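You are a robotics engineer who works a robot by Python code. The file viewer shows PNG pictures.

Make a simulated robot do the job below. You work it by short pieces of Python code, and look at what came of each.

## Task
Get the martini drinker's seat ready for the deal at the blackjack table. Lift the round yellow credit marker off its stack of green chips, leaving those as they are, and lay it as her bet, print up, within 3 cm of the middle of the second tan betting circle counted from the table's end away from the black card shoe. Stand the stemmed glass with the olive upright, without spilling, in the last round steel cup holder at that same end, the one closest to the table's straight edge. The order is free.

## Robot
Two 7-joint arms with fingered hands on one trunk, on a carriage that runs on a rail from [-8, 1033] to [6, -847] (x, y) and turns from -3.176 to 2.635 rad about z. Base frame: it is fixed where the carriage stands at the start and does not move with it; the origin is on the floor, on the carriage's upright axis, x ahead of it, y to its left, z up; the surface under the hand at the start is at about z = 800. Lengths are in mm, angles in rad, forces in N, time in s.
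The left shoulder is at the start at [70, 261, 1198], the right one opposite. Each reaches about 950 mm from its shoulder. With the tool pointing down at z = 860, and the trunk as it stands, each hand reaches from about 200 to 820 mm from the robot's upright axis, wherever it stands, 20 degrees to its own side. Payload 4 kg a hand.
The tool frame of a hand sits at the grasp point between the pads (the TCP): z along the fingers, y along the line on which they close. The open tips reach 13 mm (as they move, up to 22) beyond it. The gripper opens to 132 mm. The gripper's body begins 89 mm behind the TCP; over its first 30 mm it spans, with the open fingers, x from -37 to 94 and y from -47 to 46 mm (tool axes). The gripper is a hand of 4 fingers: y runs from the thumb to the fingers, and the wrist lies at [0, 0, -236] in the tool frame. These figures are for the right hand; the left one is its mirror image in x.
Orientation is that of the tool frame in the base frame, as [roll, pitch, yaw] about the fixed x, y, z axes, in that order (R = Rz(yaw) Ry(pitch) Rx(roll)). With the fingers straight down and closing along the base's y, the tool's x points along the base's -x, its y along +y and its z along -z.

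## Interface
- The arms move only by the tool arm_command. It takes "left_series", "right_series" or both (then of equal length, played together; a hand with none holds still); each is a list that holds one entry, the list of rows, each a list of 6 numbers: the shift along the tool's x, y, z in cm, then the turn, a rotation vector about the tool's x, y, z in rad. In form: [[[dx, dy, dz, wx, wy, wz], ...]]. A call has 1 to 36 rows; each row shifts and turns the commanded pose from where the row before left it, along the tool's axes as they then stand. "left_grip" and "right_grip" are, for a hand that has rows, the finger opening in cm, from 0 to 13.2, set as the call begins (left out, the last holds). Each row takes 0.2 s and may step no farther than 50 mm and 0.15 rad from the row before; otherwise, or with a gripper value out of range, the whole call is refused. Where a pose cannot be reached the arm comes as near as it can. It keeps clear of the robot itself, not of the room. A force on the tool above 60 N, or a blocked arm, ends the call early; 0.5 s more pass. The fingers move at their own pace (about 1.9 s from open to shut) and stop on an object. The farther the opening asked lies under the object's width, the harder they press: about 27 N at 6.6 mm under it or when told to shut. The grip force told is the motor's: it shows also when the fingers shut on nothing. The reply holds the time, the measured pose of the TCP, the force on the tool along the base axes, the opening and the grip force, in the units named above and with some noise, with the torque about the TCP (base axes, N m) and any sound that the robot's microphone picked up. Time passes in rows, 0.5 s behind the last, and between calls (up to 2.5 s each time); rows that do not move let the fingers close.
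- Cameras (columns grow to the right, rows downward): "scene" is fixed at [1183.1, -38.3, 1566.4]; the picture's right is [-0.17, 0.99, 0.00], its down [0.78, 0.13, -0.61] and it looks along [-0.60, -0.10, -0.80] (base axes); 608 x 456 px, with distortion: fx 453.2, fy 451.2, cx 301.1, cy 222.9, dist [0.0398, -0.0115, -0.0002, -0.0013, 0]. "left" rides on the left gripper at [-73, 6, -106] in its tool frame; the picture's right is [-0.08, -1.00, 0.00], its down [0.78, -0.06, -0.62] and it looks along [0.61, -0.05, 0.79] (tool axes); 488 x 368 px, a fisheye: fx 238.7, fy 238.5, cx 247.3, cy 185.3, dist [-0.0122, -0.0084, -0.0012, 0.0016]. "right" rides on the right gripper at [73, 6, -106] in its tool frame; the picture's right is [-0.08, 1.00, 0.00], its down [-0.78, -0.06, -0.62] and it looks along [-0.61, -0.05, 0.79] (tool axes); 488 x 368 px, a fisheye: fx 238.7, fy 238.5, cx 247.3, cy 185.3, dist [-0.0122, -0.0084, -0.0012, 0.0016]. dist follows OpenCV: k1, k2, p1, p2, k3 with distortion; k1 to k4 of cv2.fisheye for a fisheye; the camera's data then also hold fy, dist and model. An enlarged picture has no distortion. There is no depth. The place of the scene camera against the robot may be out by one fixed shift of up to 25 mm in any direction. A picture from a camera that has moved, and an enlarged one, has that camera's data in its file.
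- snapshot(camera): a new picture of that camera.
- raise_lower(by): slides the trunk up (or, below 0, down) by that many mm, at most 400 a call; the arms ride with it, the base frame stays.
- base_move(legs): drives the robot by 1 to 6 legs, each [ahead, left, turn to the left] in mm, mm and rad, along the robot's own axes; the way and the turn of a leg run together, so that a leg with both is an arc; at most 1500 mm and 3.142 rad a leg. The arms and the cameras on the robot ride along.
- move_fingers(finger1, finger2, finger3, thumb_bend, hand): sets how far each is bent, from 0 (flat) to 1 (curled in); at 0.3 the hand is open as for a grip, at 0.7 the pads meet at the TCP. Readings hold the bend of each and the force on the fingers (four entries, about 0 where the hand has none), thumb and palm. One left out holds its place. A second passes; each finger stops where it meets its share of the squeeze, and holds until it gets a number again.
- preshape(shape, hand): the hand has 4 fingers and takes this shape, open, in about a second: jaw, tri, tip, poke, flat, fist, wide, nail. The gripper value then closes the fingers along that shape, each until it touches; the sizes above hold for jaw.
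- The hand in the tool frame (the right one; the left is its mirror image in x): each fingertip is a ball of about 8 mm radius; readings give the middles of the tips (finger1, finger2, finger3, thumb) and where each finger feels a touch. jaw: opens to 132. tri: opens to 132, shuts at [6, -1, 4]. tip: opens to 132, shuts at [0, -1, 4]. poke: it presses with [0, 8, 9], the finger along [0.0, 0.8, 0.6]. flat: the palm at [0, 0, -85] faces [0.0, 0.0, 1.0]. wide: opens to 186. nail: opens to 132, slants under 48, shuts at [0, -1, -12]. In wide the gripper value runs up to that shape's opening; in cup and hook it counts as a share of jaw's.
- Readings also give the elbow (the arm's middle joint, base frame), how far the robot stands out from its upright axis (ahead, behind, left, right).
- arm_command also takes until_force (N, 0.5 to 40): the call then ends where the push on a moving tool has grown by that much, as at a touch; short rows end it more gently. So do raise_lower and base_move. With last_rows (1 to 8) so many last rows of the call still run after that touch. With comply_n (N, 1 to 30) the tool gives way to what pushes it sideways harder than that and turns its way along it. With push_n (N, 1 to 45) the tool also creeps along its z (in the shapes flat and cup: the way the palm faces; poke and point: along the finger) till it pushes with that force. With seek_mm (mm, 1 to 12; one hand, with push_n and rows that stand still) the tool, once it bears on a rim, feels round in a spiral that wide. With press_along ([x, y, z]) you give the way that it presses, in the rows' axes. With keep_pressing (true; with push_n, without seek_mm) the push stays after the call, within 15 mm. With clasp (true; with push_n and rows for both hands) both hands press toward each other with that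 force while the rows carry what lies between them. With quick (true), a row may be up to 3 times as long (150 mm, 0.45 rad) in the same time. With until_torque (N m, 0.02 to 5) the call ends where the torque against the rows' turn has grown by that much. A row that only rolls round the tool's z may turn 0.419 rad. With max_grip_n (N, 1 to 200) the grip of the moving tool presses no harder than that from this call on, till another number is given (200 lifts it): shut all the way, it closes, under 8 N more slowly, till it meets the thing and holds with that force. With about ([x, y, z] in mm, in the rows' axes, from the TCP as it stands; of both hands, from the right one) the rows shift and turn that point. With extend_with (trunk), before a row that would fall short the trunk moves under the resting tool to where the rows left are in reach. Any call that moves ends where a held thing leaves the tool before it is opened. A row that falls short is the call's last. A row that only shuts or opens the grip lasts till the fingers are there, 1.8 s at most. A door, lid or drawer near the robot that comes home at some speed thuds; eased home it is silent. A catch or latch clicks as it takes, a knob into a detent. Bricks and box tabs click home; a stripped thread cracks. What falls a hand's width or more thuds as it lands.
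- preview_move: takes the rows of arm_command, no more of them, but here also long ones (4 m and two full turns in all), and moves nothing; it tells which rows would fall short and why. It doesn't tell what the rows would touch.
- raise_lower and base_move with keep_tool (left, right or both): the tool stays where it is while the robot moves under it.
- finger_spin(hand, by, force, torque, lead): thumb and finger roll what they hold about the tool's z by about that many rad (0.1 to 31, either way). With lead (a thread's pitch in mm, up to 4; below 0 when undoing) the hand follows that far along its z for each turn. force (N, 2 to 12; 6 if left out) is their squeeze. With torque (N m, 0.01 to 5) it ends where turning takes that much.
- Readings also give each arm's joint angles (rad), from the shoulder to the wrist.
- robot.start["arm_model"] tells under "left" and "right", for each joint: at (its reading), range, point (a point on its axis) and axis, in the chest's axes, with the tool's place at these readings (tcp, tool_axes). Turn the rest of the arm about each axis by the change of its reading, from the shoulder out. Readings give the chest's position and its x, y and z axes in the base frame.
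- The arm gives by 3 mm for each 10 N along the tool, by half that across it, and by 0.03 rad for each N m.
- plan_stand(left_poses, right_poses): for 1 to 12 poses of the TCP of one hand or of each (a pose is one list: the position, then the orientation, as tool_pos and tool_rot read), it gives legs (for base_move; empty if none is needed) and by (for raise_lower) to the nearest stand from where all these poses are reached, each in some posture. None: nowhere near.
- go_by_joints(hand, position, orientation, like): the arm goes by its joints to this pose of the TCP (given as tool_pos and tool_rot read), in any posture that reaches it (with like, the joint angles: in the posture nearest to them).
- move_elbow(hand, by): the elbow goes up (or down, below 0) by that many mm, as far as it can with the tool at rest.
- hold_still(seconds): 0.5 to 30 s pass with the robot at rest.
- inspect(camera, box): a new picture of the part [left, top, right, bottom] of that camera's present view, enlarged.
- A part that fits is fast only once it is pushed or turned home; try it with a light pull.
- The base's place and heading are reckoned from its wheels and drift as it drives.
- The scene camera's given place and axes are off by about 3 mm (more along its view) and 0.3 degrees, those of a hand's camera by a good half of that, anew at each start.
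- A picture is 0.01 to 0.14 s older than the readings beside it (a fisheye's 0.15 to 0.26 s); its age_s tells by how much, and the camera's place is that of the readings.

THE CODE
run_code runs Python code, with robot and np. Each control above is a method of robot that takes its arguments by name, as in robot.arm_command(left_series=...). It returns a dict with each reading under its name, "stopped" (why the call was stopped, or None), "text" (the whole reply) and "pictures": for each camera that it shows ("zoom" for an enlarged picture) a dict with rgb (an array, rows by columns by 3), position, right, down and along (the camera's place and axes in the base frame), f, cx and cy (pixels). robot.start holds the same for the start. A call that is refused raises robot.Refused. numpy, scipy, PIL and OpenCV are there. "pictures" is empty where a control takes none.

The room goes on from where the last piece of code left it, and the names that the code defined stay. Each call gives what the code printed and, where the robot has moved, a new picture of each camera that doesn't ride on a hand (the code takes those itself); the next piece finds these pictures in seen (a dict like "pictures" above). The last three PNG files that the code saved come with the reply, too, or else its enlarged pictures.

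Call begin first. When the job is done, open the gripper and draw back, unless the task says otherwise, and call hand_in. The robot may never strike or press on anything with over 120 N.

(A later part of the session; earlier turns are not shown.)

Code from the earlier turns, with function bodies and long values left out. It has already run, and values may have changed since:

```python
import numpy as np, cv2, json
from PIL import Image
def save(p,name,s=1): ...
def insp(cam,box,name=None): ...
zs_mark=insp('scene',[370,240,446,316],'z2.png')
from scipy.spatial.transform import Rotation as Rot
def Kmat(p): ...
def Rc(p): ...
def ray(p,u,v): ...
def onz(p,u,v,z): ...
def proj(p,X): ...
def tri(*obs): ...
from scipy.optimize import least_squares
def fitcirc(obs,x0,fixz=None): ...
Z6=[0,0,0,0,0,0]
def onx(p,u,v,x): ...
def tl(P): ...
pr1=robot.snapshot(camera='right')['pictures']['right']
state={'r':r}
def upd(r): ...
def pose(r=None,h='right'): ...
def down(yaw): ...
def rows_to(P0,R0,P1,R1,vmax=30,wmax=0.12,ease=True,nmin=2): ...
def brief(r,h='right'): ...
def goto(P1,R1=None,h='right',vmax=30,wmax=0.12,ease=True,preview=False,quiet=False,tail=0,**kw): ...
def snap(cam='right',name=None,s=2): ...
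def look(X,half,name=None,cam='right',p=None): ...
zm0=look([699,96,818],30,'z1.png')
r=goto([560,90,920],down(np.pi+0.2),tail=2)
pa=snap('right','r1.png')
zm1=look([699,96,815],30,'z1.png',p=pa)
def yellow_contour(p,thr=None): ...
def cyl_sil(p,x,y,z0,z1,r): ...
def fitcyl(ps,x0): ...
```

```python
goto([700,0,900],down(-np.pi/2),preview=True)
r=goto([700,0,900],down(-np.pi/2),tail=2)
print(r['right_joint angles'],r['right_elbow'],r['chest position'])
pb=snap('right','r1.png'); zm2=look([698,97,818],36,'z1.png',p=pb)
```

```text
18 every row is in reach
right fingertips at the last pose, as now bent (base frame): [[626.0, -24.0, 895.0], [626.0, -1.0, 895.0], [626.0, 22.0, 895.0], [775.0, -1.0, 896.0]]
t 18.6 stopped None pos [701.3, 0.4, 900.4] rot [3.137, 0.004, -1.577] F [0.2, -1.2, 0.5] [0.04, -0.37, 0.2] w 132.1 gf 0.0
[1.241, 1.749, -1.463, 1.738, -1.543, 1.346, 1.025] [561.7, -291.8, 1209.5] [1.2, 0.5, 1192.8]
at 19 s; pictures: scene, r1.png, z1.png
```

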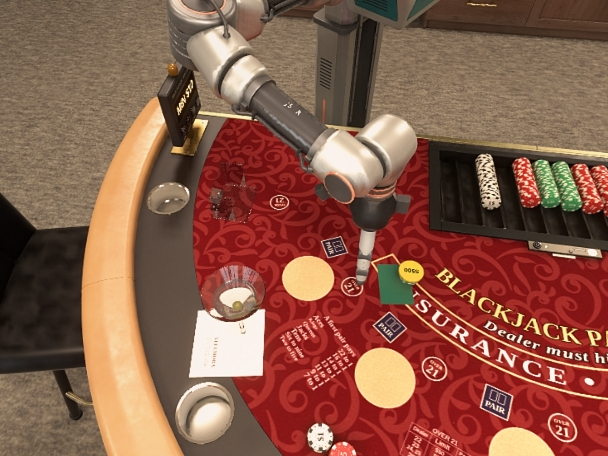

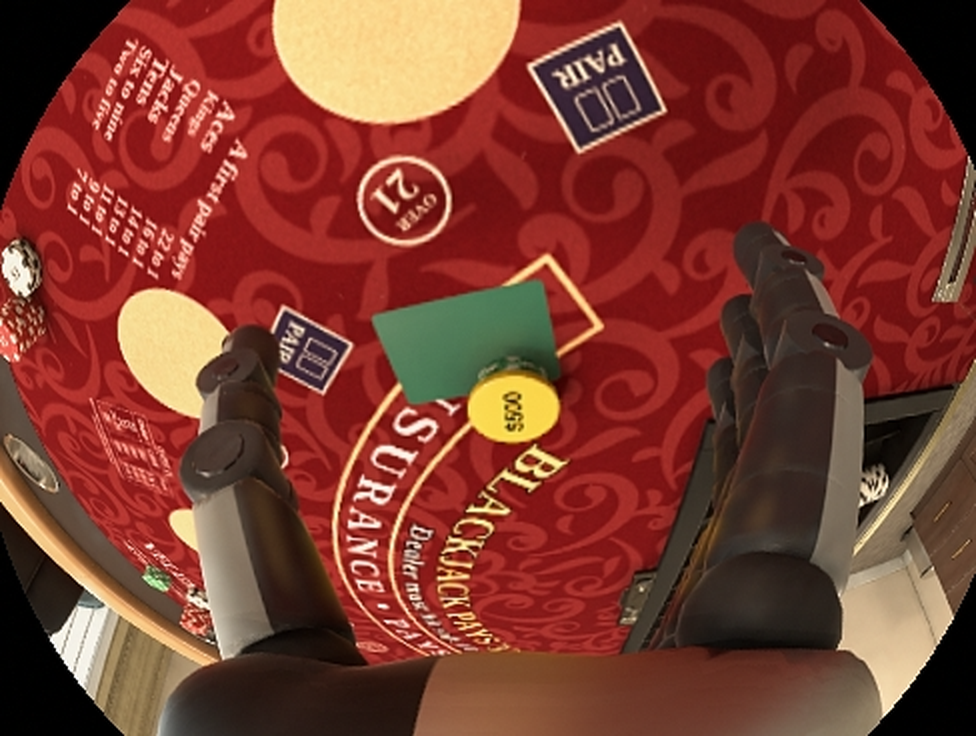

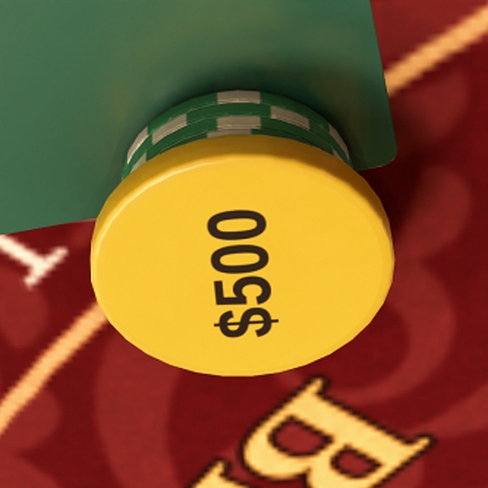

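```python
q,e=fitcyl([zm1,zm2],[698,97,816,822,24]); print(q,e)
def textc(p):
    im=np.asarray(p['rgb']).astype(np.uint8); c=yellow_contour(p); m=np.zeros(im.shape[:2],np.uint8); cv2.fillPoly(m,[c.astype(np.int32)],1)
    m=cv2.erode(m,np.ones((15,15),np.uint8)); d=(im[...,0]<110)&(m>0); v,u=np.nonzero(d); return u.mean(),v.mean()
t1,t2=textc(zm1),textc(zm2); print(t1,t2)
print('text',tri((zm1,*t1),(zm2,*t2)), tri((zm0,256,192),(zm1,*t1),(zm2,*t2)))
print('card corner',tri((zm2,399,166),(zm1,277,59)))
print('card corners',tri((pb,372/2,317/2),(pa,399/2,474/2)),tri((pb,543/2,280/2),(pa,382/2,381/2)))
print('ins corners',tri((pb,549/2,255/2),(pa,361/2,377/2)),tri((pb,603/2,326/2),(pa,431/2,347/2)))
print('over21',tri((pb,405/2,200/2),(pa,323/2,438/2)))
def circ3(x,y,z,r,n=90):
    a=np.linspace(0,2*np.pi,n); return np.c_[x+r*np.cos(a),y+r*np.sin(a),np.full(n,z)]
def overlay(p,curves,name,s=1.5):
    im=cv2.resize(np.asarray(p['rgb']).astype(np.uint8),None,fx=s,fy=s,interpolation=cv2.INTER_CUBIC)
    cols=[(0,255,255),(255,0,255),(0,120,255),(0,255,0),(255,255,255)]
    for i,c in enumerate(curves):
        uv=(proj(p,c)+0.5)*s-0.5; cv2.polylines(im,[(uv*16).astype(np.int32)],False,cols[i%5],1,cv2.LINE_AA,4)
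    if name: Image.fromarray(im).save(name)
    return im
cv=[circ3(q[0],q[1],q[2],q[4]),circ3(q[0],q[1],q[3],q[4]),circ3(q[0],q[1],802,19.5)]
Image.fromarray(np.hstack([overlay(zm1,cv,None),overlay(zm2,cv,None)])).save('o.png')
```

```text
[698.8  98.5 818.7 823.6  23.8] 0.346262074412667
(np.float64(260.77316392934614), np.float64(273.4332197087078)) (np.float64(240.5672393364929), np.float64(272.22956161137444))
text (array([698.5,  98.2, 823.4]), [0.3, 0.3]) (array([698.7,  97.5, 824.1]), [1.1, 1.0, 0.3])
card corner (array([671.3,  97. , 802.1]), [0.2, 0.2])
card corners (array([766.7,  45.7, 803.8]), [0.1, 0.1]) (array([680.2,  35. , 800.6]), [0.4, 0.4])
ins corners (array([677.3,  21.5, 801.9]), [0.8, 0.8]) (array([649.6,  64.3, 801. ]), [0.9, 0.9])
over21 (array([740.4, -11.3, 799.9]), [0.7, 0.7])
at 19 s; pictures: o.png
```

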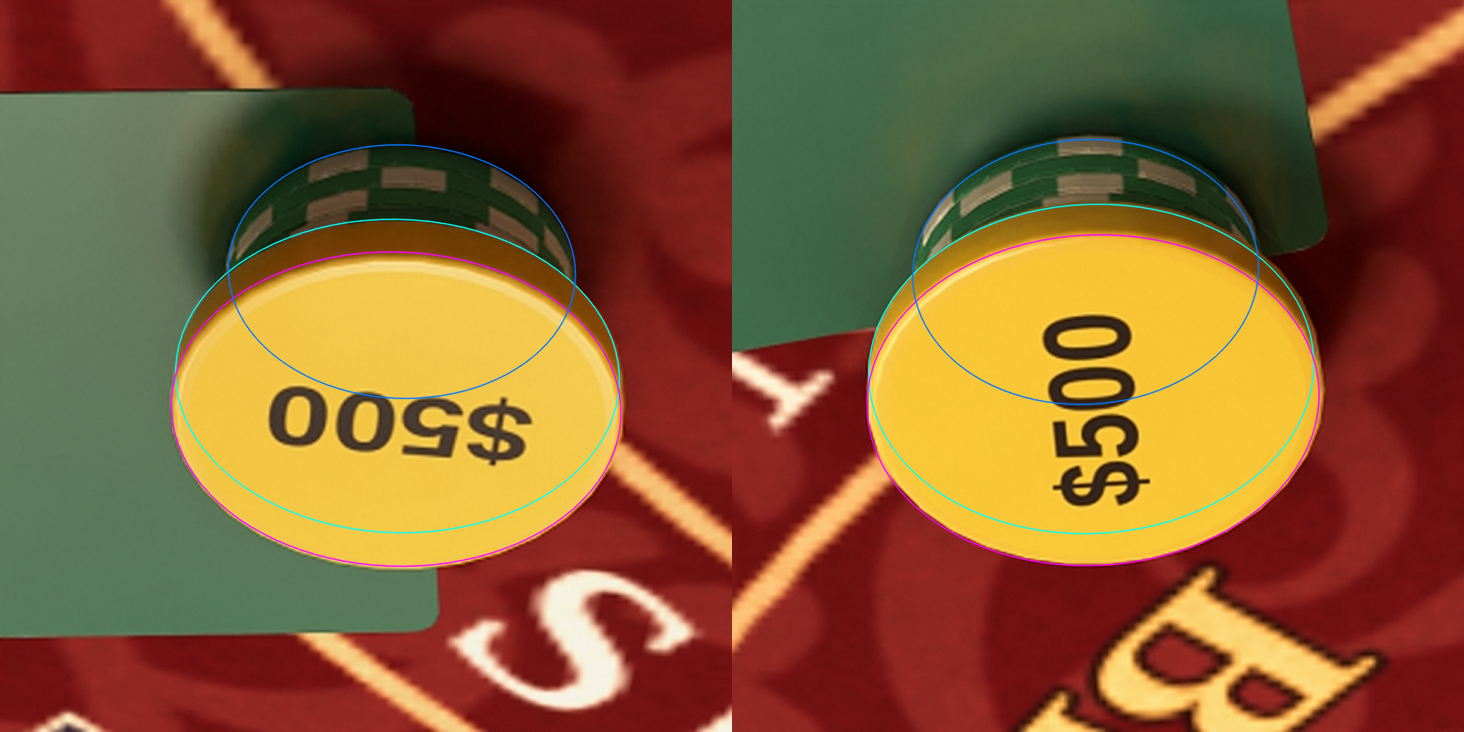

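```python
Rm=down(-np.pi/2)
r=goto([700,-10,828],Rm,tail=4,right_grip=4.8)
print(r['right_fingertips'])
P0,R0=pose()
rows=[[0,0,0.1,0,0,0]]*20
r=upd(robot.arm_command(right_series=[rows],until_force=1.5))
brief(r); print(r['right_fingertips'],r['right_finger forces'])
r=upd(robot.hold_still(seconds=0.6)); print(r['text'])
```

```text
t 20.7 stopped None pos [700.1, -12.9, 827.2] rot [-3.137, -0.005, -1.568] F [0.0, -0.6, 0.2] [0.0, 0.09, -0.12] w 46.9 gf 0.0
[[23.1, 29.0, 5.7], [0.0, 29.2, 5.2], [-23.1, 29.0, 5.2], [0.2, -34.5, 2.3]]
t 24.3 stopped stopped in row 16 (right hand): the force on the tool changed by as much as was asked; the commanded pose now lies on the row's line, as far along as the tool got pos [698.7, -12.2, 814.6] rot [-3.138, -0.003, -1.568] F [0.7, -0.1, 1.3] None w 48.2 gf 0.1
[[22.8, 32.3, 4.5], [0.1, 31.2, 5.5], [-23.8, 30.8, 4.0], [0.3, -33.8, 4.1]] [0.0, 0.1, 1.7, 0.0, 0.1, 0.0]
time_s: 24.9
left_tool_pos: [177.0, 502.1, 1106.2]
left_tool_rot: [-3.14, 0.0, -2.109]
left_wrist_force: [-1.3, 0.3, 0.4]
left_mean force: [-0.03, -0.12, 0.09]
left_moment: [-0.03, -0.03, 0.02]
left_gripper_width: 131.9
left_grasp_force: 0.0
left_shape: jaw
left_bend: [0.3, 0.3, 0.3, 0.27]
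left_finger forces: [0.0, 0.0, 0.0, 0.1, 0.0, 0.1]
left_fingertips: [[-22.3, 73.6, 5.4], [0.0, 73.8, 4.7], [22.8, 74.2, 4.7], [0.0, -75.7, 3.8]]
left_joint angles: [1.634, 0.456, -1.244, 1.553, -1.517, 1.927, -0.454]
left_elbow: [-128.2, 561.9, 1224.4]
right_tool_pos: [698.9, -12.2, 814.5]
right_tool_rot: [-3.138, -0.003, -1.568]
right_wrist_force: [-0.8, 1.0, 1.7]
right_mean force: [0.47, -0.04, 1.42]
right_moment: [0.03, 0.01, -0.02]
right_gripper_width: 48.5
right_grasp_force: 0.0
right_shape: jaw
right_bend: [0.56, 0.56, 0.56, 0.55]
right_finger forces: [0.0, 0.1, 1.2, 0.0, 0.0, 0.0]
right_fingertips: [[22.8, 32.3, 4.5], [0.1, 31.2, 5.5], [-22.5, 32.0, 5.4], [0.3, -33.8, 4.1]]
right_touch: [-, -, [-23.6, 31.4, 14.1], -]
right_joint angles: [1.121, 1.698, -1.59, 1.688, -1.574, 1.103, 1.018]
right_elbow: [575.2, -279.7, 1200.6]
trunk travel left (down, up): [-671.0, 269.0]
robot x, y, heading: [1.0, -2.9, 1.031]
stands out: [1125.0, 966.0, 751.0, 719.0]
chest position: [0.9, 0.4, 1192.8]
chest axes: [[0.5142, 0.8577, 0.0001], [-0.8577, 0.5142, -0.0001], [-0.0001, 0.0, 1.0]]
at 25 s; pictures: scene
```

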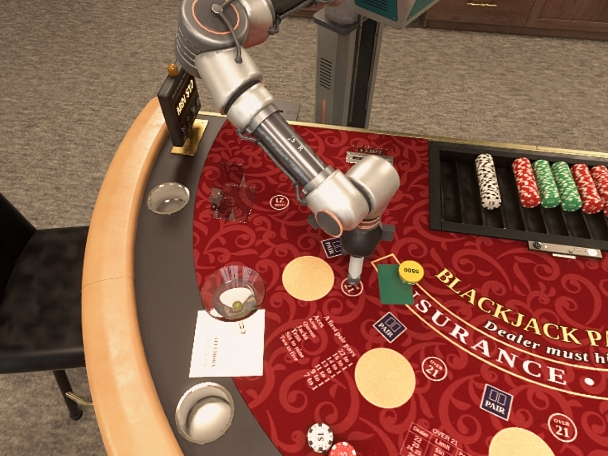

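```python
def settle(P,R,tol=0.7,n=3,**kw):
    for i in range(n):
        P0,R0=pose(); e=np.linalg.norm(np.array(P)-P0); a=(R0.inv()*R).magnitude()
        if e<tol and a<0.005: break
        r=goto(P,R,tail=1,quiet=True,**kw)
        if r['stopped']: break
    brief(state['r'])
    return state['r']
goto([699,-12,865],Rm,quiet=True)
goto([697.4,98.3,865],Rm,right_grip=6.6,tail=2)
r=settle([697.4,98.3,850],Rm)
print(r['right_fingertips'])
pc=snap('right','r1.png'); zm3=look([698,97,818],70,'z1.png',p=pc)
print(fitcyl([zm1,zm2,zm3],[698,97,816,822,24]))
c=yellow_contour(zm3); t3=textc(zm3); print(onz(zm3,*t3,823.5))
```

```text
t 27.7 stopped None pos [698.4, 98.5, 867.5] rot [3.14, 0.004, -1.566] F [0.9, 0.1, -0.5] [0.07, 0.32, 0.52] w 65.7 gf 0.1
t 30.0 stopped None pos [696.8, 98.0, 852.3] rot [3.137, 0.003, -1.574] F [0.5, -0.3, 0.0] None w 65.7 gf 0.1
[[23.0, 40.8, 4.7], [0.2, 40.6, 5.2], [-22.9, 41.5, 5.1], [0.2, -41.9, 4.1]]
(array([698.6,  98.4, 819.1, 823.7,  24. ]), np.float64(0.44714222124852065))
[698.5  97.8 823.5]
at 30 s; pictures: scene, r1.png, z1.png
```

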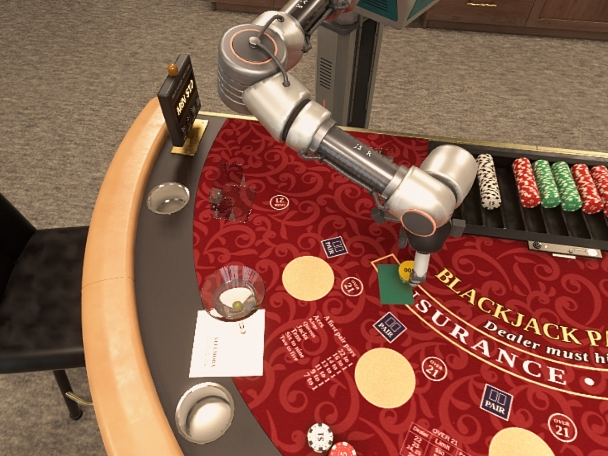

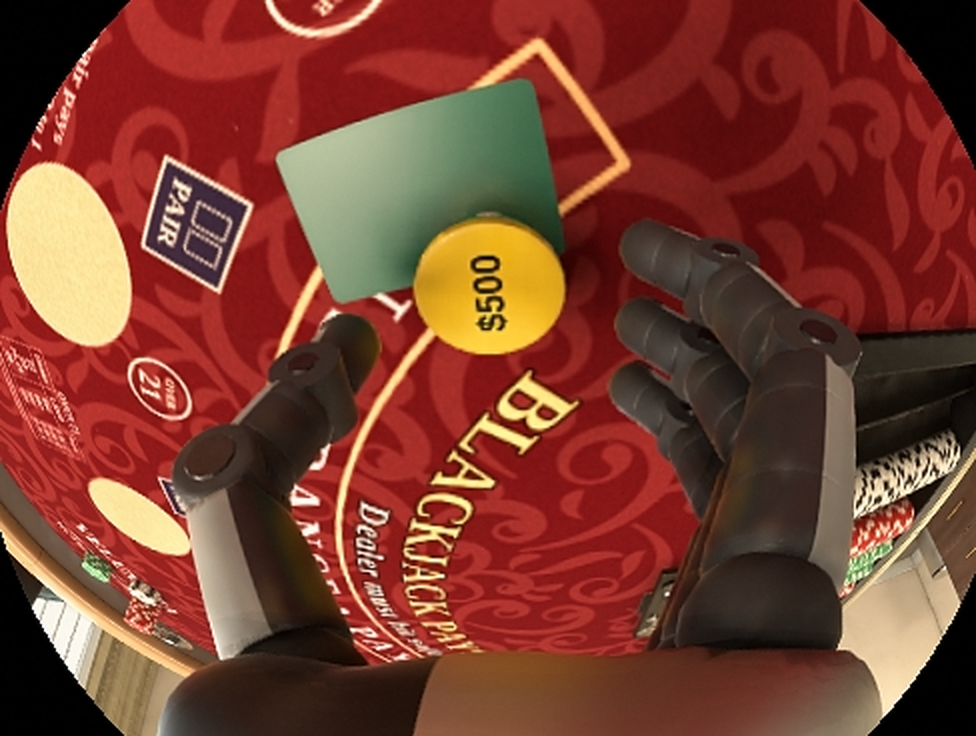

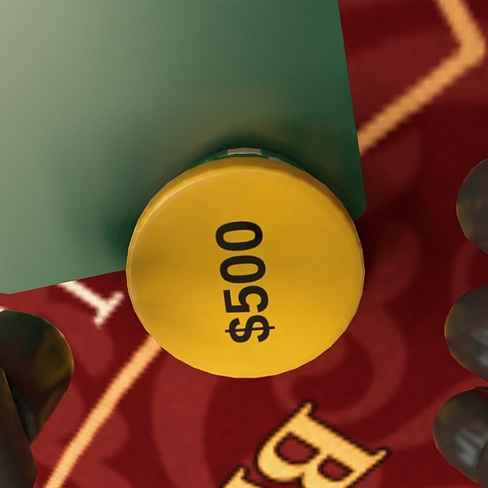

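```python
def wait(s=0.6,show=False):
    r=upd(robot.hold_still(seconds=s))
    if show: brief(r)
    return r
wait(0.6,True); wait(0.6,True)
goto([697.6,98.3,835],Rm,vmax=5,tail=1); wait(0.6,True); wait(0.6,True)
goto([697.6,98.3,826.0],Rm,vmax=3,tail=1); wait(0.6,True); r=wait(0.6,True)
def tips(r=None,h='right'):
    r=r or state['r']; P,R=pose(r,h); return P+R.apply(np.array(r[h+'_fingertips']))
print(tips())
pd_=snap('right'); z=look([698,97,818],90,None,p=pd_)
def ball(c,p,r=8):
    d=c-np.array(p['position']); d/=np.linalg.norm(d); a=np.cross(d,[0,0,1.]); a/=np.linalg.norm(a); b=np.cross(d,a)
    t=np.linspace(0,2*np.pi,50); return c+r*(np.outer(np.cos(t),a)+np.outer(np.sin(t),b))
_=overlay(z,[circ3(698.6,98.3,823.5,24)]+[ball(c,z) for c in tips()],'o.png',2)
```

```text
t 30.6 stopped None pos [696.9, 98.0, 852.3] rot [3.139, 0.003, -1.574] F [0.3, 0.5, 0.2] [0.11, 0.15, 0.15] w 65.7 gf 0.0
t 31.2 stopped None pos [696.8, 98.0, 852.3] rot [3.139, 0.003, -1.574] F [-0.3, 0.0, -0.1] [0.11, -0.1, 0.0] w 65.7 gf 0.0
t 32.7 stopped None pos [696.6, 99.8, 834.0] rot [3.14, 0.004, -1.567] F [0.2, -0.1, -0.2] None w 65.7 gf 0.0
t 33.3 stopped None pos [696.6, 99.7, 834.1] rot [3.14, 0.004, -1.567] F [0.2, -0.7, 0.2] [-0.21, 0.08, -0.01] w 65.7 gf 0.1
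t 33.9 stopped None pos [696.7, 99.7, 834.2] rot [3.14, 0.004, -1.567] F [0.0, -0.5, 0.2] [0.14, -0.15, -0.06] w 65.7 gf 0.0
t 35.2 stopped None pos [700.3, 97.2, 825.1] rot [3.139, -0.005, -1.565] F [0.5, -0.1, 0.1] None w 65.7 gf 0.0
t 35.8 stopped None pos [700.3, 97.3, 825.1] rot [3.139, -0.005, -1.565] F [-0.5, 0.5, -1.1] [0.02, -0.03, 0.38] w 65.7 gf 0.1
t 36.4 stopped None pos [700.3, 97.2, 825.1] rot [3.139, -0.005, -1.565] F [-0.3, 0.3, -0.1] [-0.1, 0.1, -0.03] w 65.7 gf 0.1
[[659.6  73.9 820.6]
 [659.7  96.7 820. ]
 [658.7 119.8 820. ]
 [742.2  97.2 820.9]]
at 36 s; pictures: scene, o.png
```

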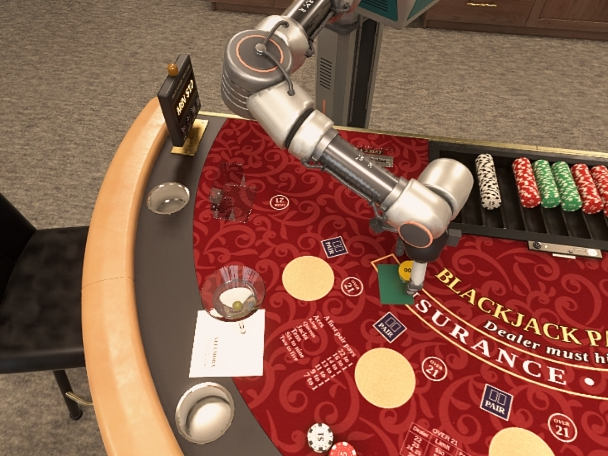

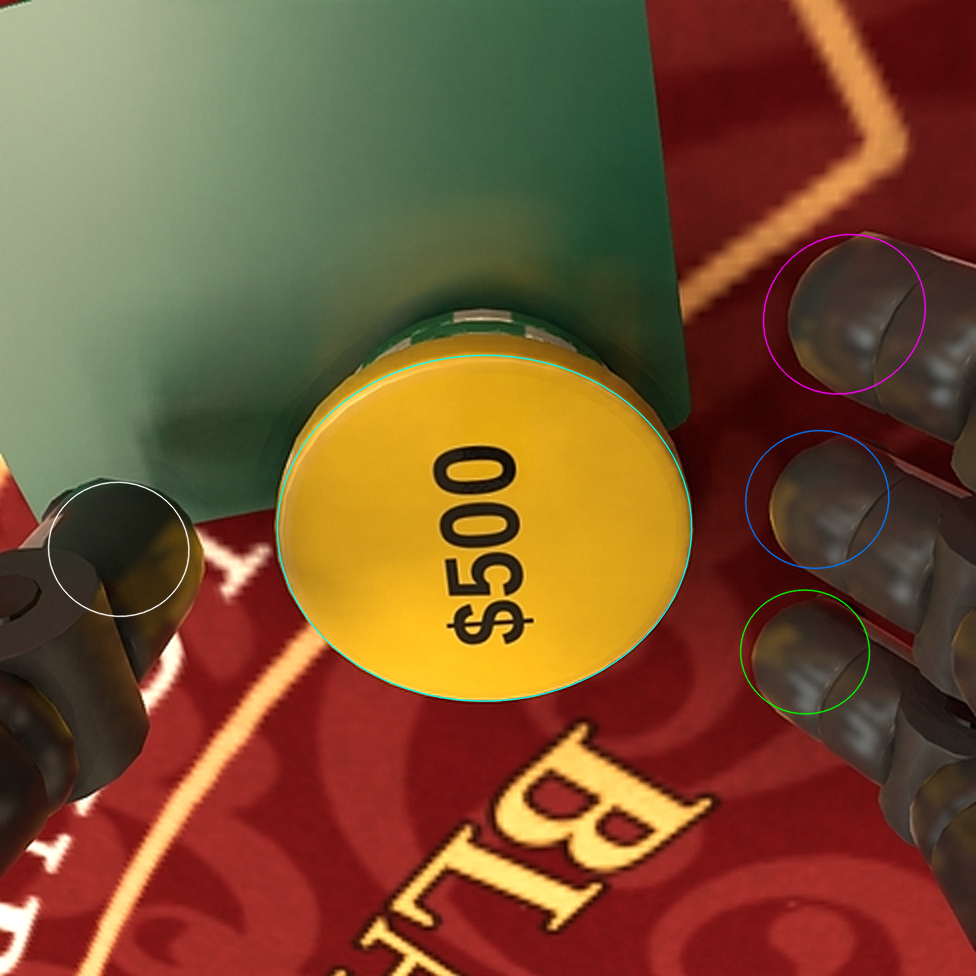

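```python
r=upd(robot.arm_command(right_series=[[Z6]*15],right_grip=2.4,max_grip_n=5))
brief(r); print(r['right_fingertips'],r['right_finger forces'],r.get('right_touch')); print(tips())
pe=snap('right'); z=look([698,97,818],90,None,p=pe)
_=overlay(z,[circ3(698.6,98.3,823.5,24)],'o.png',2)
```

```text
t 40.2 stopped None pos [700.3, 97.3, 825.2] rot [3.139, -0.005, -1.565] F [-0.9, 0.6, 0.1] [0.15, 0.0, 0.31] w 39.8 gf 4.6
[[22.9, 25.2, 4.6], [0.3, 30.6, 5.7], [-22.6, 24.8, 4.4], [0.1, -31.0, 3.0]] [0.0, 3.6, 0.1, 0.1, 3.7, 0.0] [None, [-0.3, 25.1, 6.7], None, [-0.8, -21.9, 4.3]]
[[675.2  74.2 820.8]
 [669.7  96.8 819.6]
 [675.4 119.7 820.8]
 [731.3  97.4 822.1]]
at 40 s; pictures: scene, o.png
```

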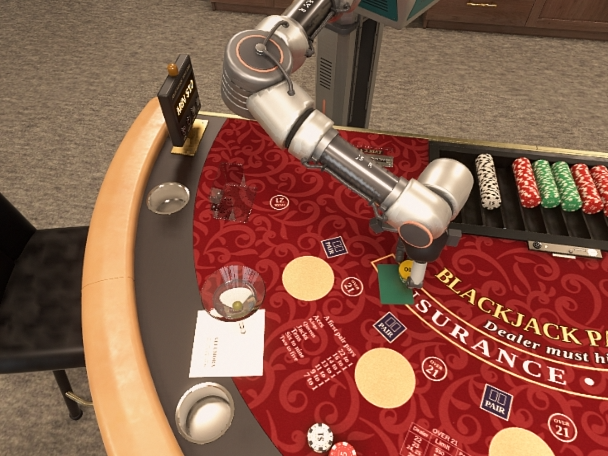

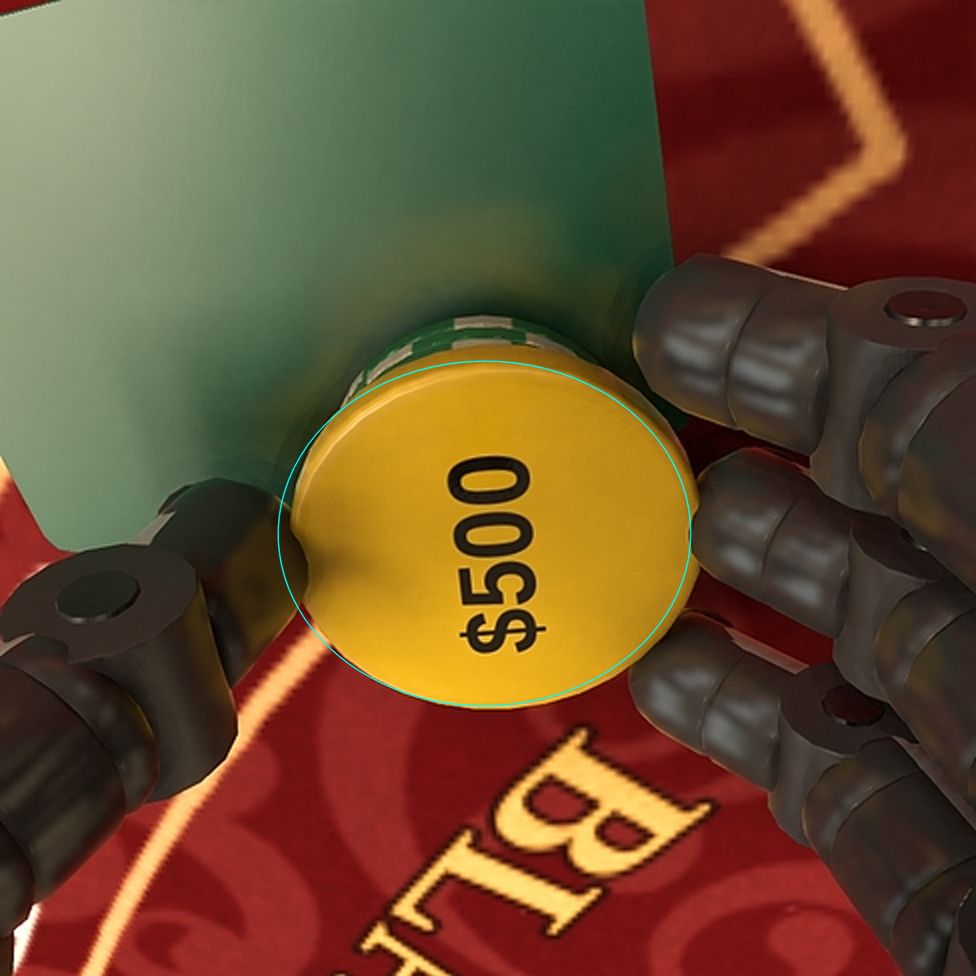

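```python
def fing(r=None):
    r=r or state['r']; print(' tips',r['right_fingertips'],'ff',r['right_finger forces'],'touch',r.get('right_touch'),'M',r['right_moment'])
r=wait(1.5,True); fing()
r=upd(robot.arm_command(right_series=[[[0,0,-d,0,0,0] for d in (0.1,0.2,0.3,0.4,0.5,0.5,0.3,0.2)]+[Z6]*2])); brief(r); fing()
pe=snap('right'); P,R=pose(); z=look(P+[0,0,-12],90,'z1.png',p=pe)
z2=insp('scene',[385,245,445,305],'z2.png')
```

```text
t 43.5 stopped None pos [700.3, 97.3, 825.2] rot [3.139, -0.005, -1.565] F [0.2, 0.1, 0.3] [-0.06, -0.23, 0.27] w 39.8 gf 5.1
 tips [[22.9, 25.2, 4.6], [0.3, 30.6, 5.7], [-22.6, 24.8, 4.4], [0.1, -31.0, 3.0]] ff [0.0, 3.7, 0.1, 0.0, 3.6, 0.0] touch [None, [-1.2, 25.2, 5.3], None, [-1.6, -22.2, 4.4]] M [-0.02, 0.02, -0.01]
t 45.8 stopped None pos [698.5, 96.8, 850.5] rot [3.139, -0.005, -1.565] F [1.0, 0.2, 0.6] [-0.49, -0.49, -0.02] w 38.2 gf 5.1
 tips [[22.9, 25.2, 4.6], [0.0, 29.9, 5.8], [-22.6, 24.8, 4.4], [0.3, -30.7, 4.4]] ff [0.0, 3.6, 0.0, 0.1, 3.6, 0.0] touch [None, [-1.0, 23.8, 6.2], None, [-1.5, -22.8, 5.5]] M [0.03, 0.0, 0.03]
at 46 s; pictures: scene, z1.png, z2.png
```

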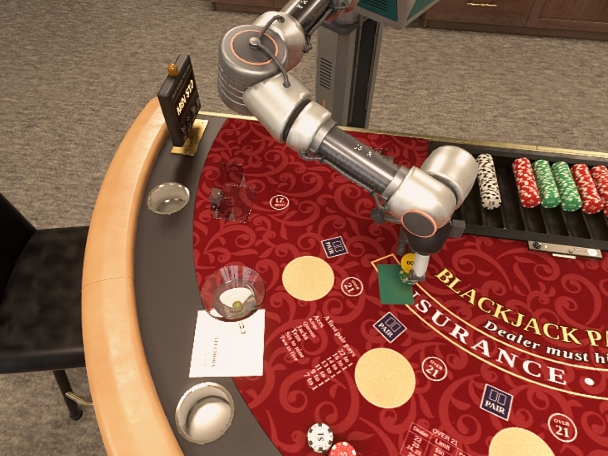

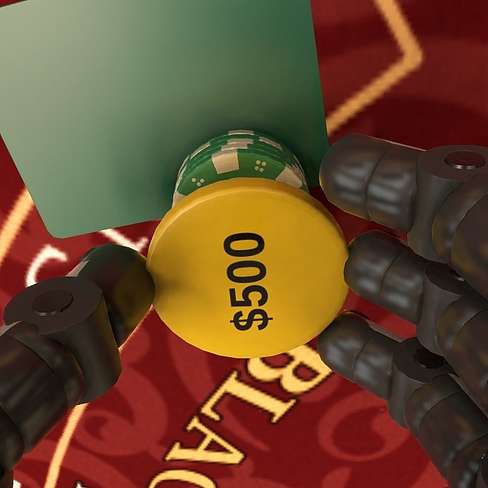

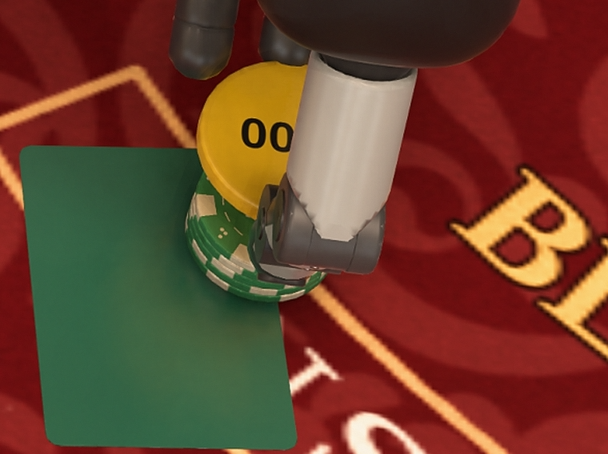

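```python
goto([905,61,862],Rm,preview=True)
r=goto([905,61,862],Rm,vmax=20,tail=2); fing(); print(r['right_elbow'],r['right_joint angles'])
pf=snap('right','r1.png')
```

```text
11 every row is in reach
right fingertips at the last pose, as now bent (base frame): [[880.0, 38.0, 858.0], [875.0, 61.0, 857.0], [880.0, 84.0, 858.0], [935.0, 60.0, 859.0]]
t 49.6 stopped None pos [905.4, 60.2, 864.3] rot [-3.135, -0.006, -1.574] F [0.0, -0.6, -0.8] [-0.19, 0.2, -0.44] w 38.5 gf 5.2
 tips [[22.9, 25.2, 4.6], [0.0, 29.9, 5.8], [-22.6, 24.8, 4.4], [0.3, -30.7, 4.4]] ff [0.0, 3.5, 0.0, 0.0, 3.5, 0.1] touch [None, [-0.9, 24.2, 6.6], None, [-1.0, -22.8, 6.0]] M [0.01, 0.01, 0.03]
[629.1, -116.1, 1150.0] [1.222, 1.211, -1.332, 0.665, -1.581, 1.417, 0.475]
at 50 s; pictures: scene, r1.png
```

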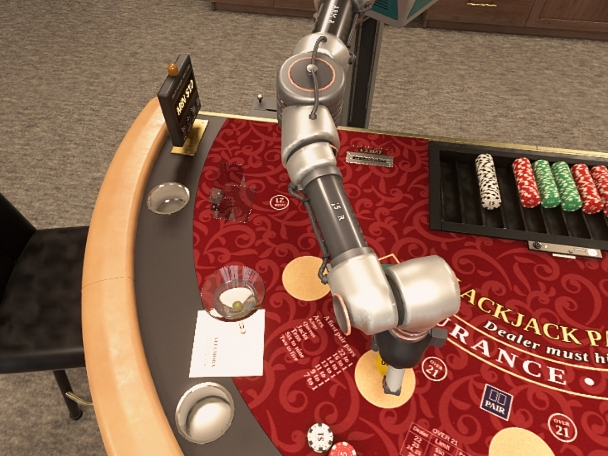

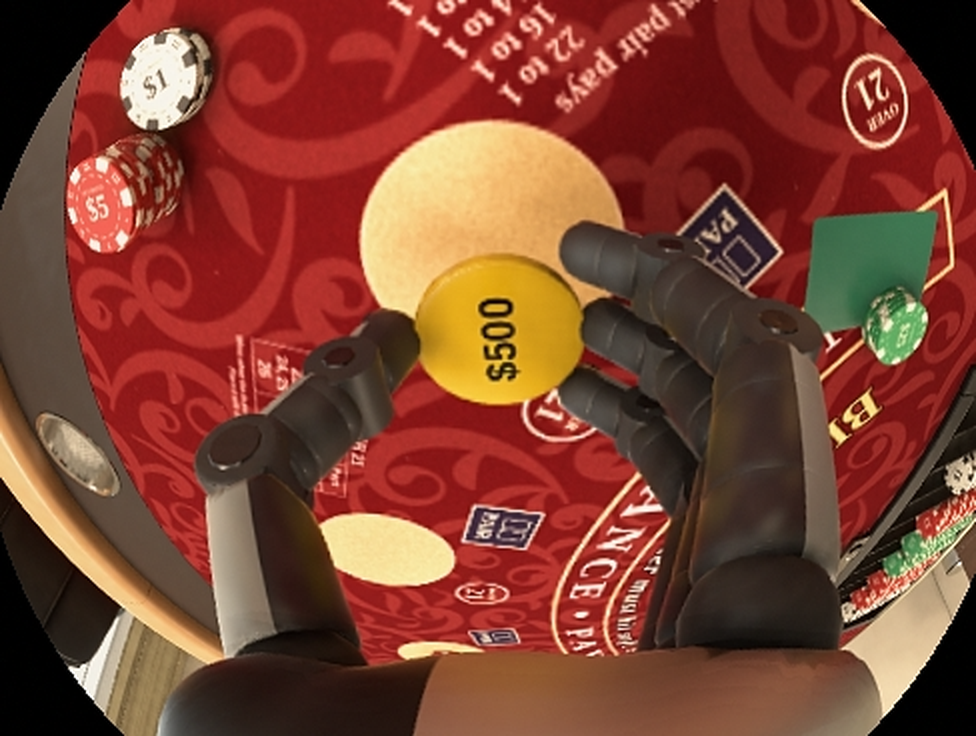

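```python
c2,e=fitcirc([(pf,[(360/2,235/2),(490/2,120/2),(621/2,215/2),(385/2,305/2),(400/2,153/2),(580/2,152/2)])],[905,60,50],801); print(c2,e)
goto([c2[0]+0.5,c2[1],822],Rm,vmax=10,tail=1)
r=upd(robot.arm_command(right_series=[[[0,0,0.1,0,0,0]]*14],until_force=1.5)); brief(r); fing()
r=wait(0.6,True)
pe=snap('right','r1.png')
```

```text
[906.8  60.2  50.9] [ 0.5 -0.3  0.4 -0.5  0.2 -0.3]
t 51.6 stopped None pos [907.1, 59.9, 821.0] rot [3.134, 0.003, -1.575] F [0.2, -0.3, -0.2] None w 38.5 gf 4.7
t 53.7 stopped stopped in row 8 (right hand): the force on the tool changed by as much as was asked; the commanded pose now lies on the row's line, as far along as the tool got pos [907.8, 61.3, 815.1] rot [3.138, 0.001, -1.572] F [-0.4, -0.1, 0.2] None w 38.4 gf 5.2
 tips [[22.9, 25.2, 4.6], [0.0, 29.9, 5.8], [-22.6, 24.8, 4.4], [0.3, -30.7, 4.4]] ff [0.1, 3.7, 0.0, 0.0, 3.7, 0.0] touch [None, [-0.7, 24.1, 7.1], None, [-1.1, -23.5, 5.1]] M [-0.02, 0.01, -0.01]
t 54.3 stopped None pos [907.8, 61.4, 815.1] rot [3.138, 0.001, -1.572] F [-0.4, -0.4, 0.6] [-0.21, 0.2, 0.3] w 38.4 gf 5.1
at 54 s; pictures: scene, r1.png
```

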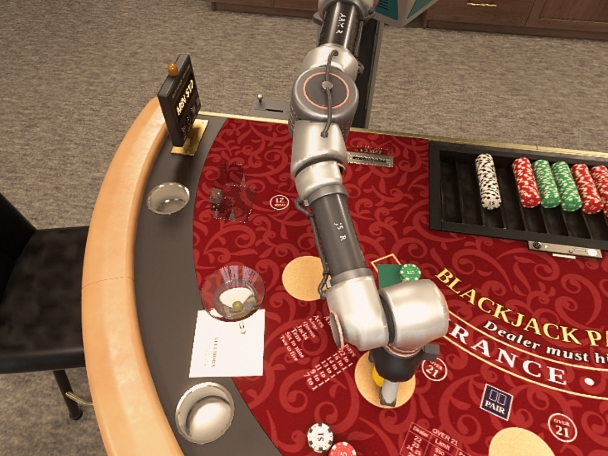

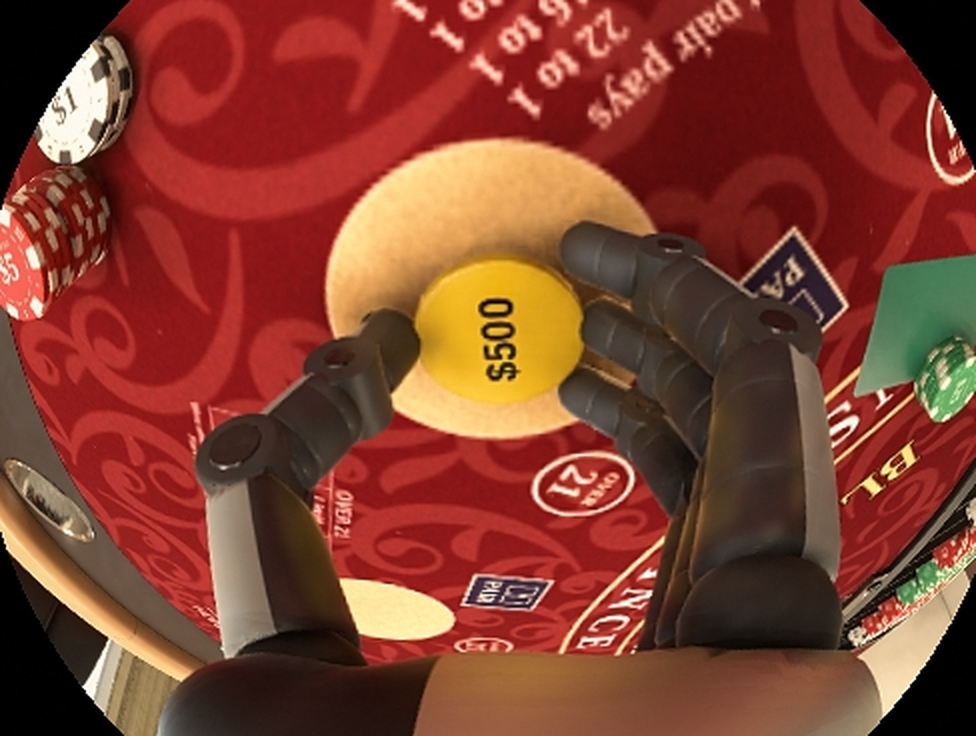

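```python
r=upd(robot.arm_command(right_series=[[Z6]*4],right_grip=4.6)); brief(r); fing()
r=upd(robot.arm_command(right_series=[[Z6]*4],right_grip=6.2)); brief(r); fing()
pe=snap('right','r0.png')
P,R=pose(); r=goto([P[0],P[1],900],Rm,vmax=15,tail=2)
pg=snap('right','r1.png')
```

```text
t 55.9 stopped None pos [907.8, 61.4, 815.1] rot [3.136, 0.001, -1.572] F [0.3, 0.2, -0.3] [0.32, -0.18, 0.31] w 45.1 gf 0.0
 tips [[22.2, 29.0, 5.2], [0.2, 33.7, 5.8], [-23.3, 28.3, 5.4], [0.1, -33.4, 3.8]] ff [0.1, 0.2, 0.0, 0.0, 0.1, 0.0] touch None M [0.01, 0.03, -0.02]
t 57.3 stopped None pos [907.8, 61.4, 815.0] rot [3.138, 0.001, -1.572] F [0.4, 0.4, -0.4] [-0.03, -0.17, 0.12] w 61.6 gf 0.0
 tips [[23.7, 39.3, 4.9], [-0.3, 38.6, 5.1], [-22.5, 39.5, 4.6], [0.0, -40.8, 2.2]] ff [0.0, 0.0, 0.1, 0.1, 0.1, 0.0] touch None M [-0.04, 0.02, 0.0]
t 59.6 stopped None pos [908.1, 60.0, 900.3] rot [-3.137, 0.005, -1.572] F [0.6, 0.3, -0.5] [-0.16, 0.27, -0.19] w 61.6 gf 0.0
at 60 s; pictures: scene, r0.png, r1.png
```

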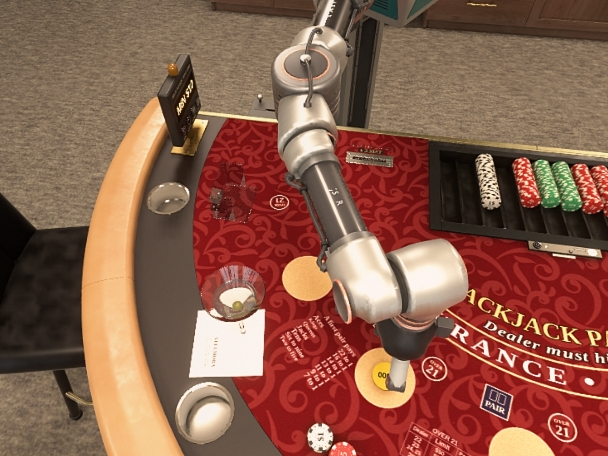

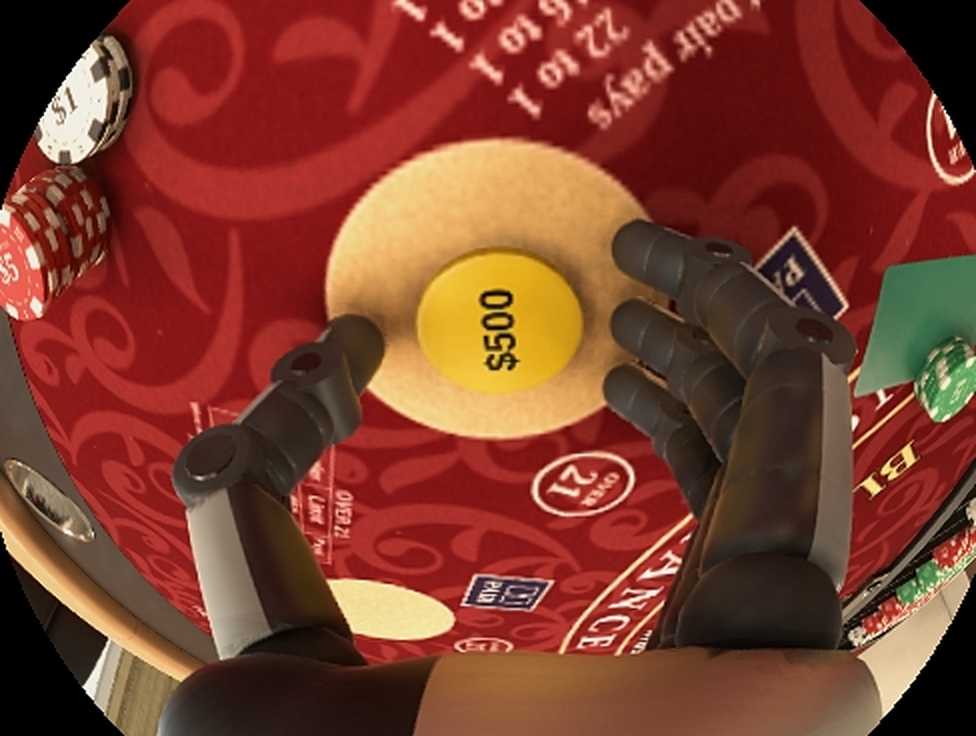

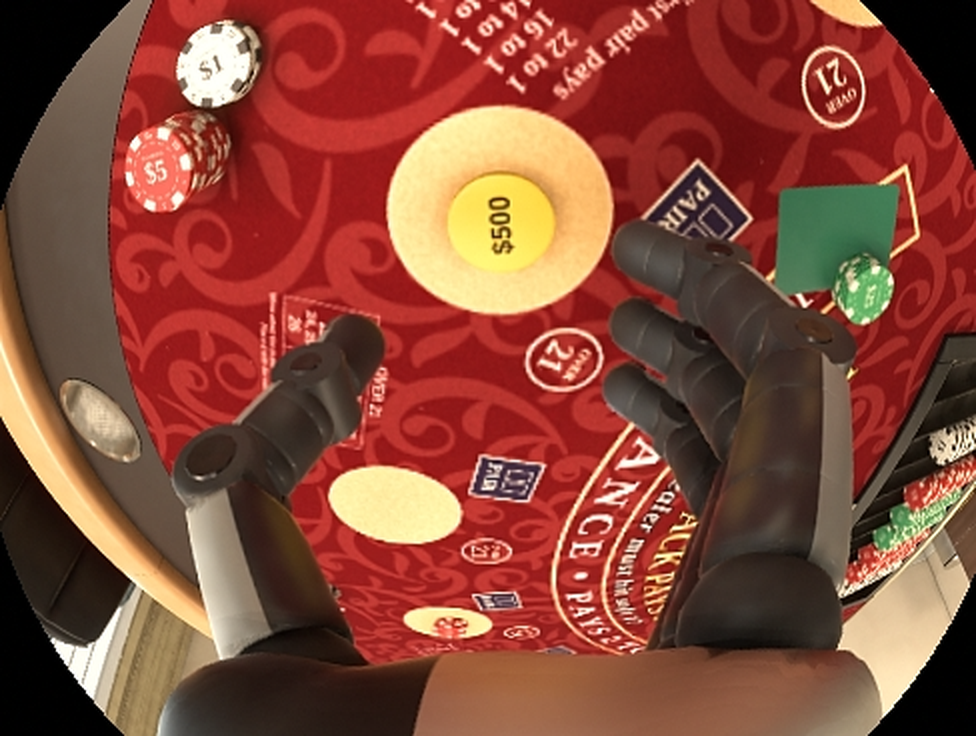

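```python
goto([880,60,1040],Rm,right_grip=13.2)
goto([860,-350,1040],Rm,preview=True)
r=goto([860,-350,1040],Rm,tail=2); print(r['right_elbow'],r['right_joint angles'],r['chest position'])
g1=snap('right','r1.png'); zg1=look([874,-194,900],62,'z1.png',p=g1)
```

```text
t 61.5 stopped None pos [878.7, 60.4, 1039.0] rot [3.141, 0.005, -1.573] F [0.2, 0.1, -0.8] None w 131.9 gf 0.0
22 every row is in reach
right fingertips at the last pose, as now bent (base frame): [[789.0, -373.0, 1038.0], [788.0, -350.0, 1037.0], [788.0, -327.0, 1037.0], [938.0, -350.0, 1039.0]]
t 66.4 stopped None pos [861.7, -350.4, 1043.3] rot [-3.141, -0.001, -1.571] F [-0.6, -0.2, 0.0] [-0.02, -0.05, -0.16] w 131.9 gf 0.2
[534.9, -325.8, 1216.0] [1.354, 1.854, -1.094, 0.642, -1.754, 1.777, -0.183] [-0.8, 0.1, 1187.6]
at 66 s; pictures: scene, r1.png, z1.png
```

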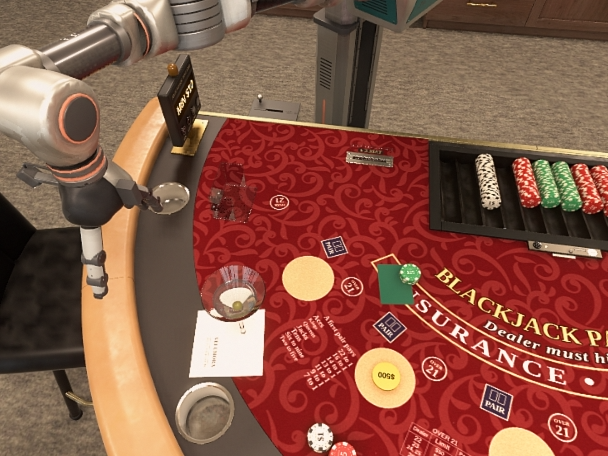

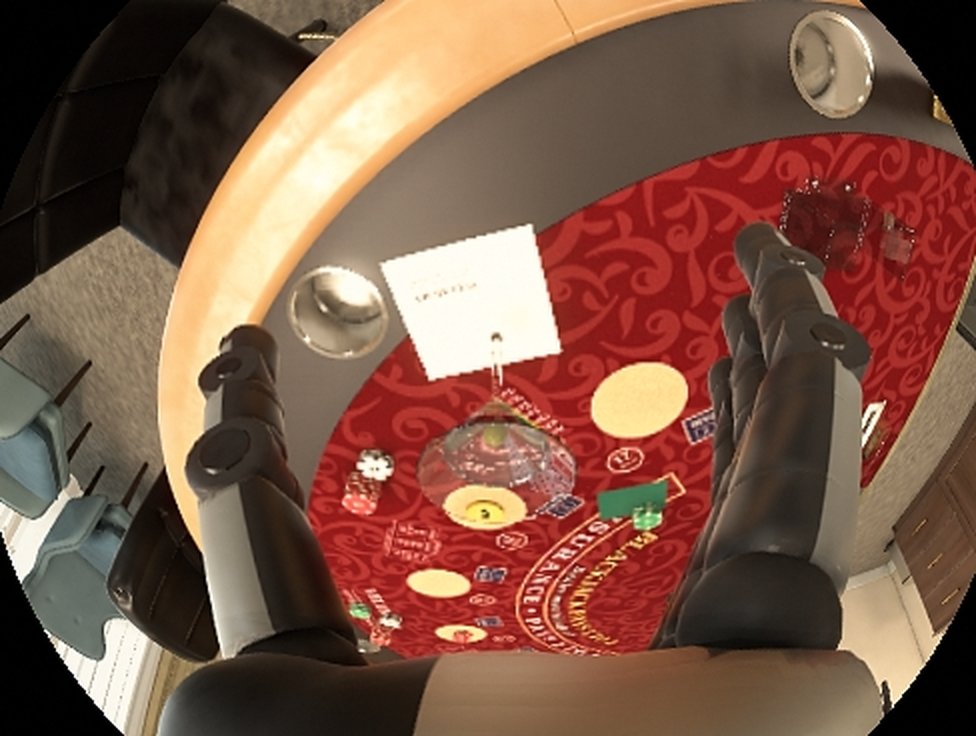

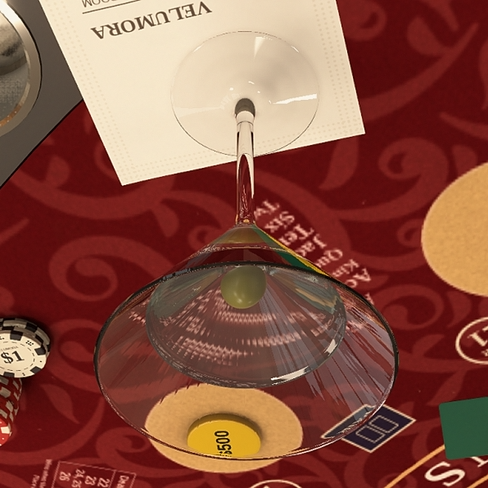

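```python
zh1=look([586,-440,800],36,None,p=g1)
goto([620,-470,1045],Rm,preview=True)
r=goto([620,-470,1045],Rm,tail=2); print(r['right_elbow'],r['right_joint angles'],r['chest position'])
g2=snap('right','r1.png'); zh2=look([586,-440,790],45,'z1.png',p=g2); save(zh1,'z2.png')
```

```text
15 every row is in reach
right fingertips at the last pose, as now bent (base frame): [[548.0, -494.0, 1041.0], [547.0, -471.0, 1040.0], [547.0, -448.0, 1040.0], [697.0, -470.0, 1042.0]]
t 70.3 stopped None pos [621.3, -471.2, 1045.6] rot [3.137, -0.007, -1.564] F [0.3, 0.6, 0.4] [0.0, -0.05, 0.31] w 131.9 gf 0.1
[301.8, -445.1, 1184.6] [1.592, 2.559, -1.262, 1.365, -1.667, 1.881, -0.19] [-0.9, 0.7, 1180.4]
at 70 s; pictures: scene, r1.png, z1.png, z2.png
```

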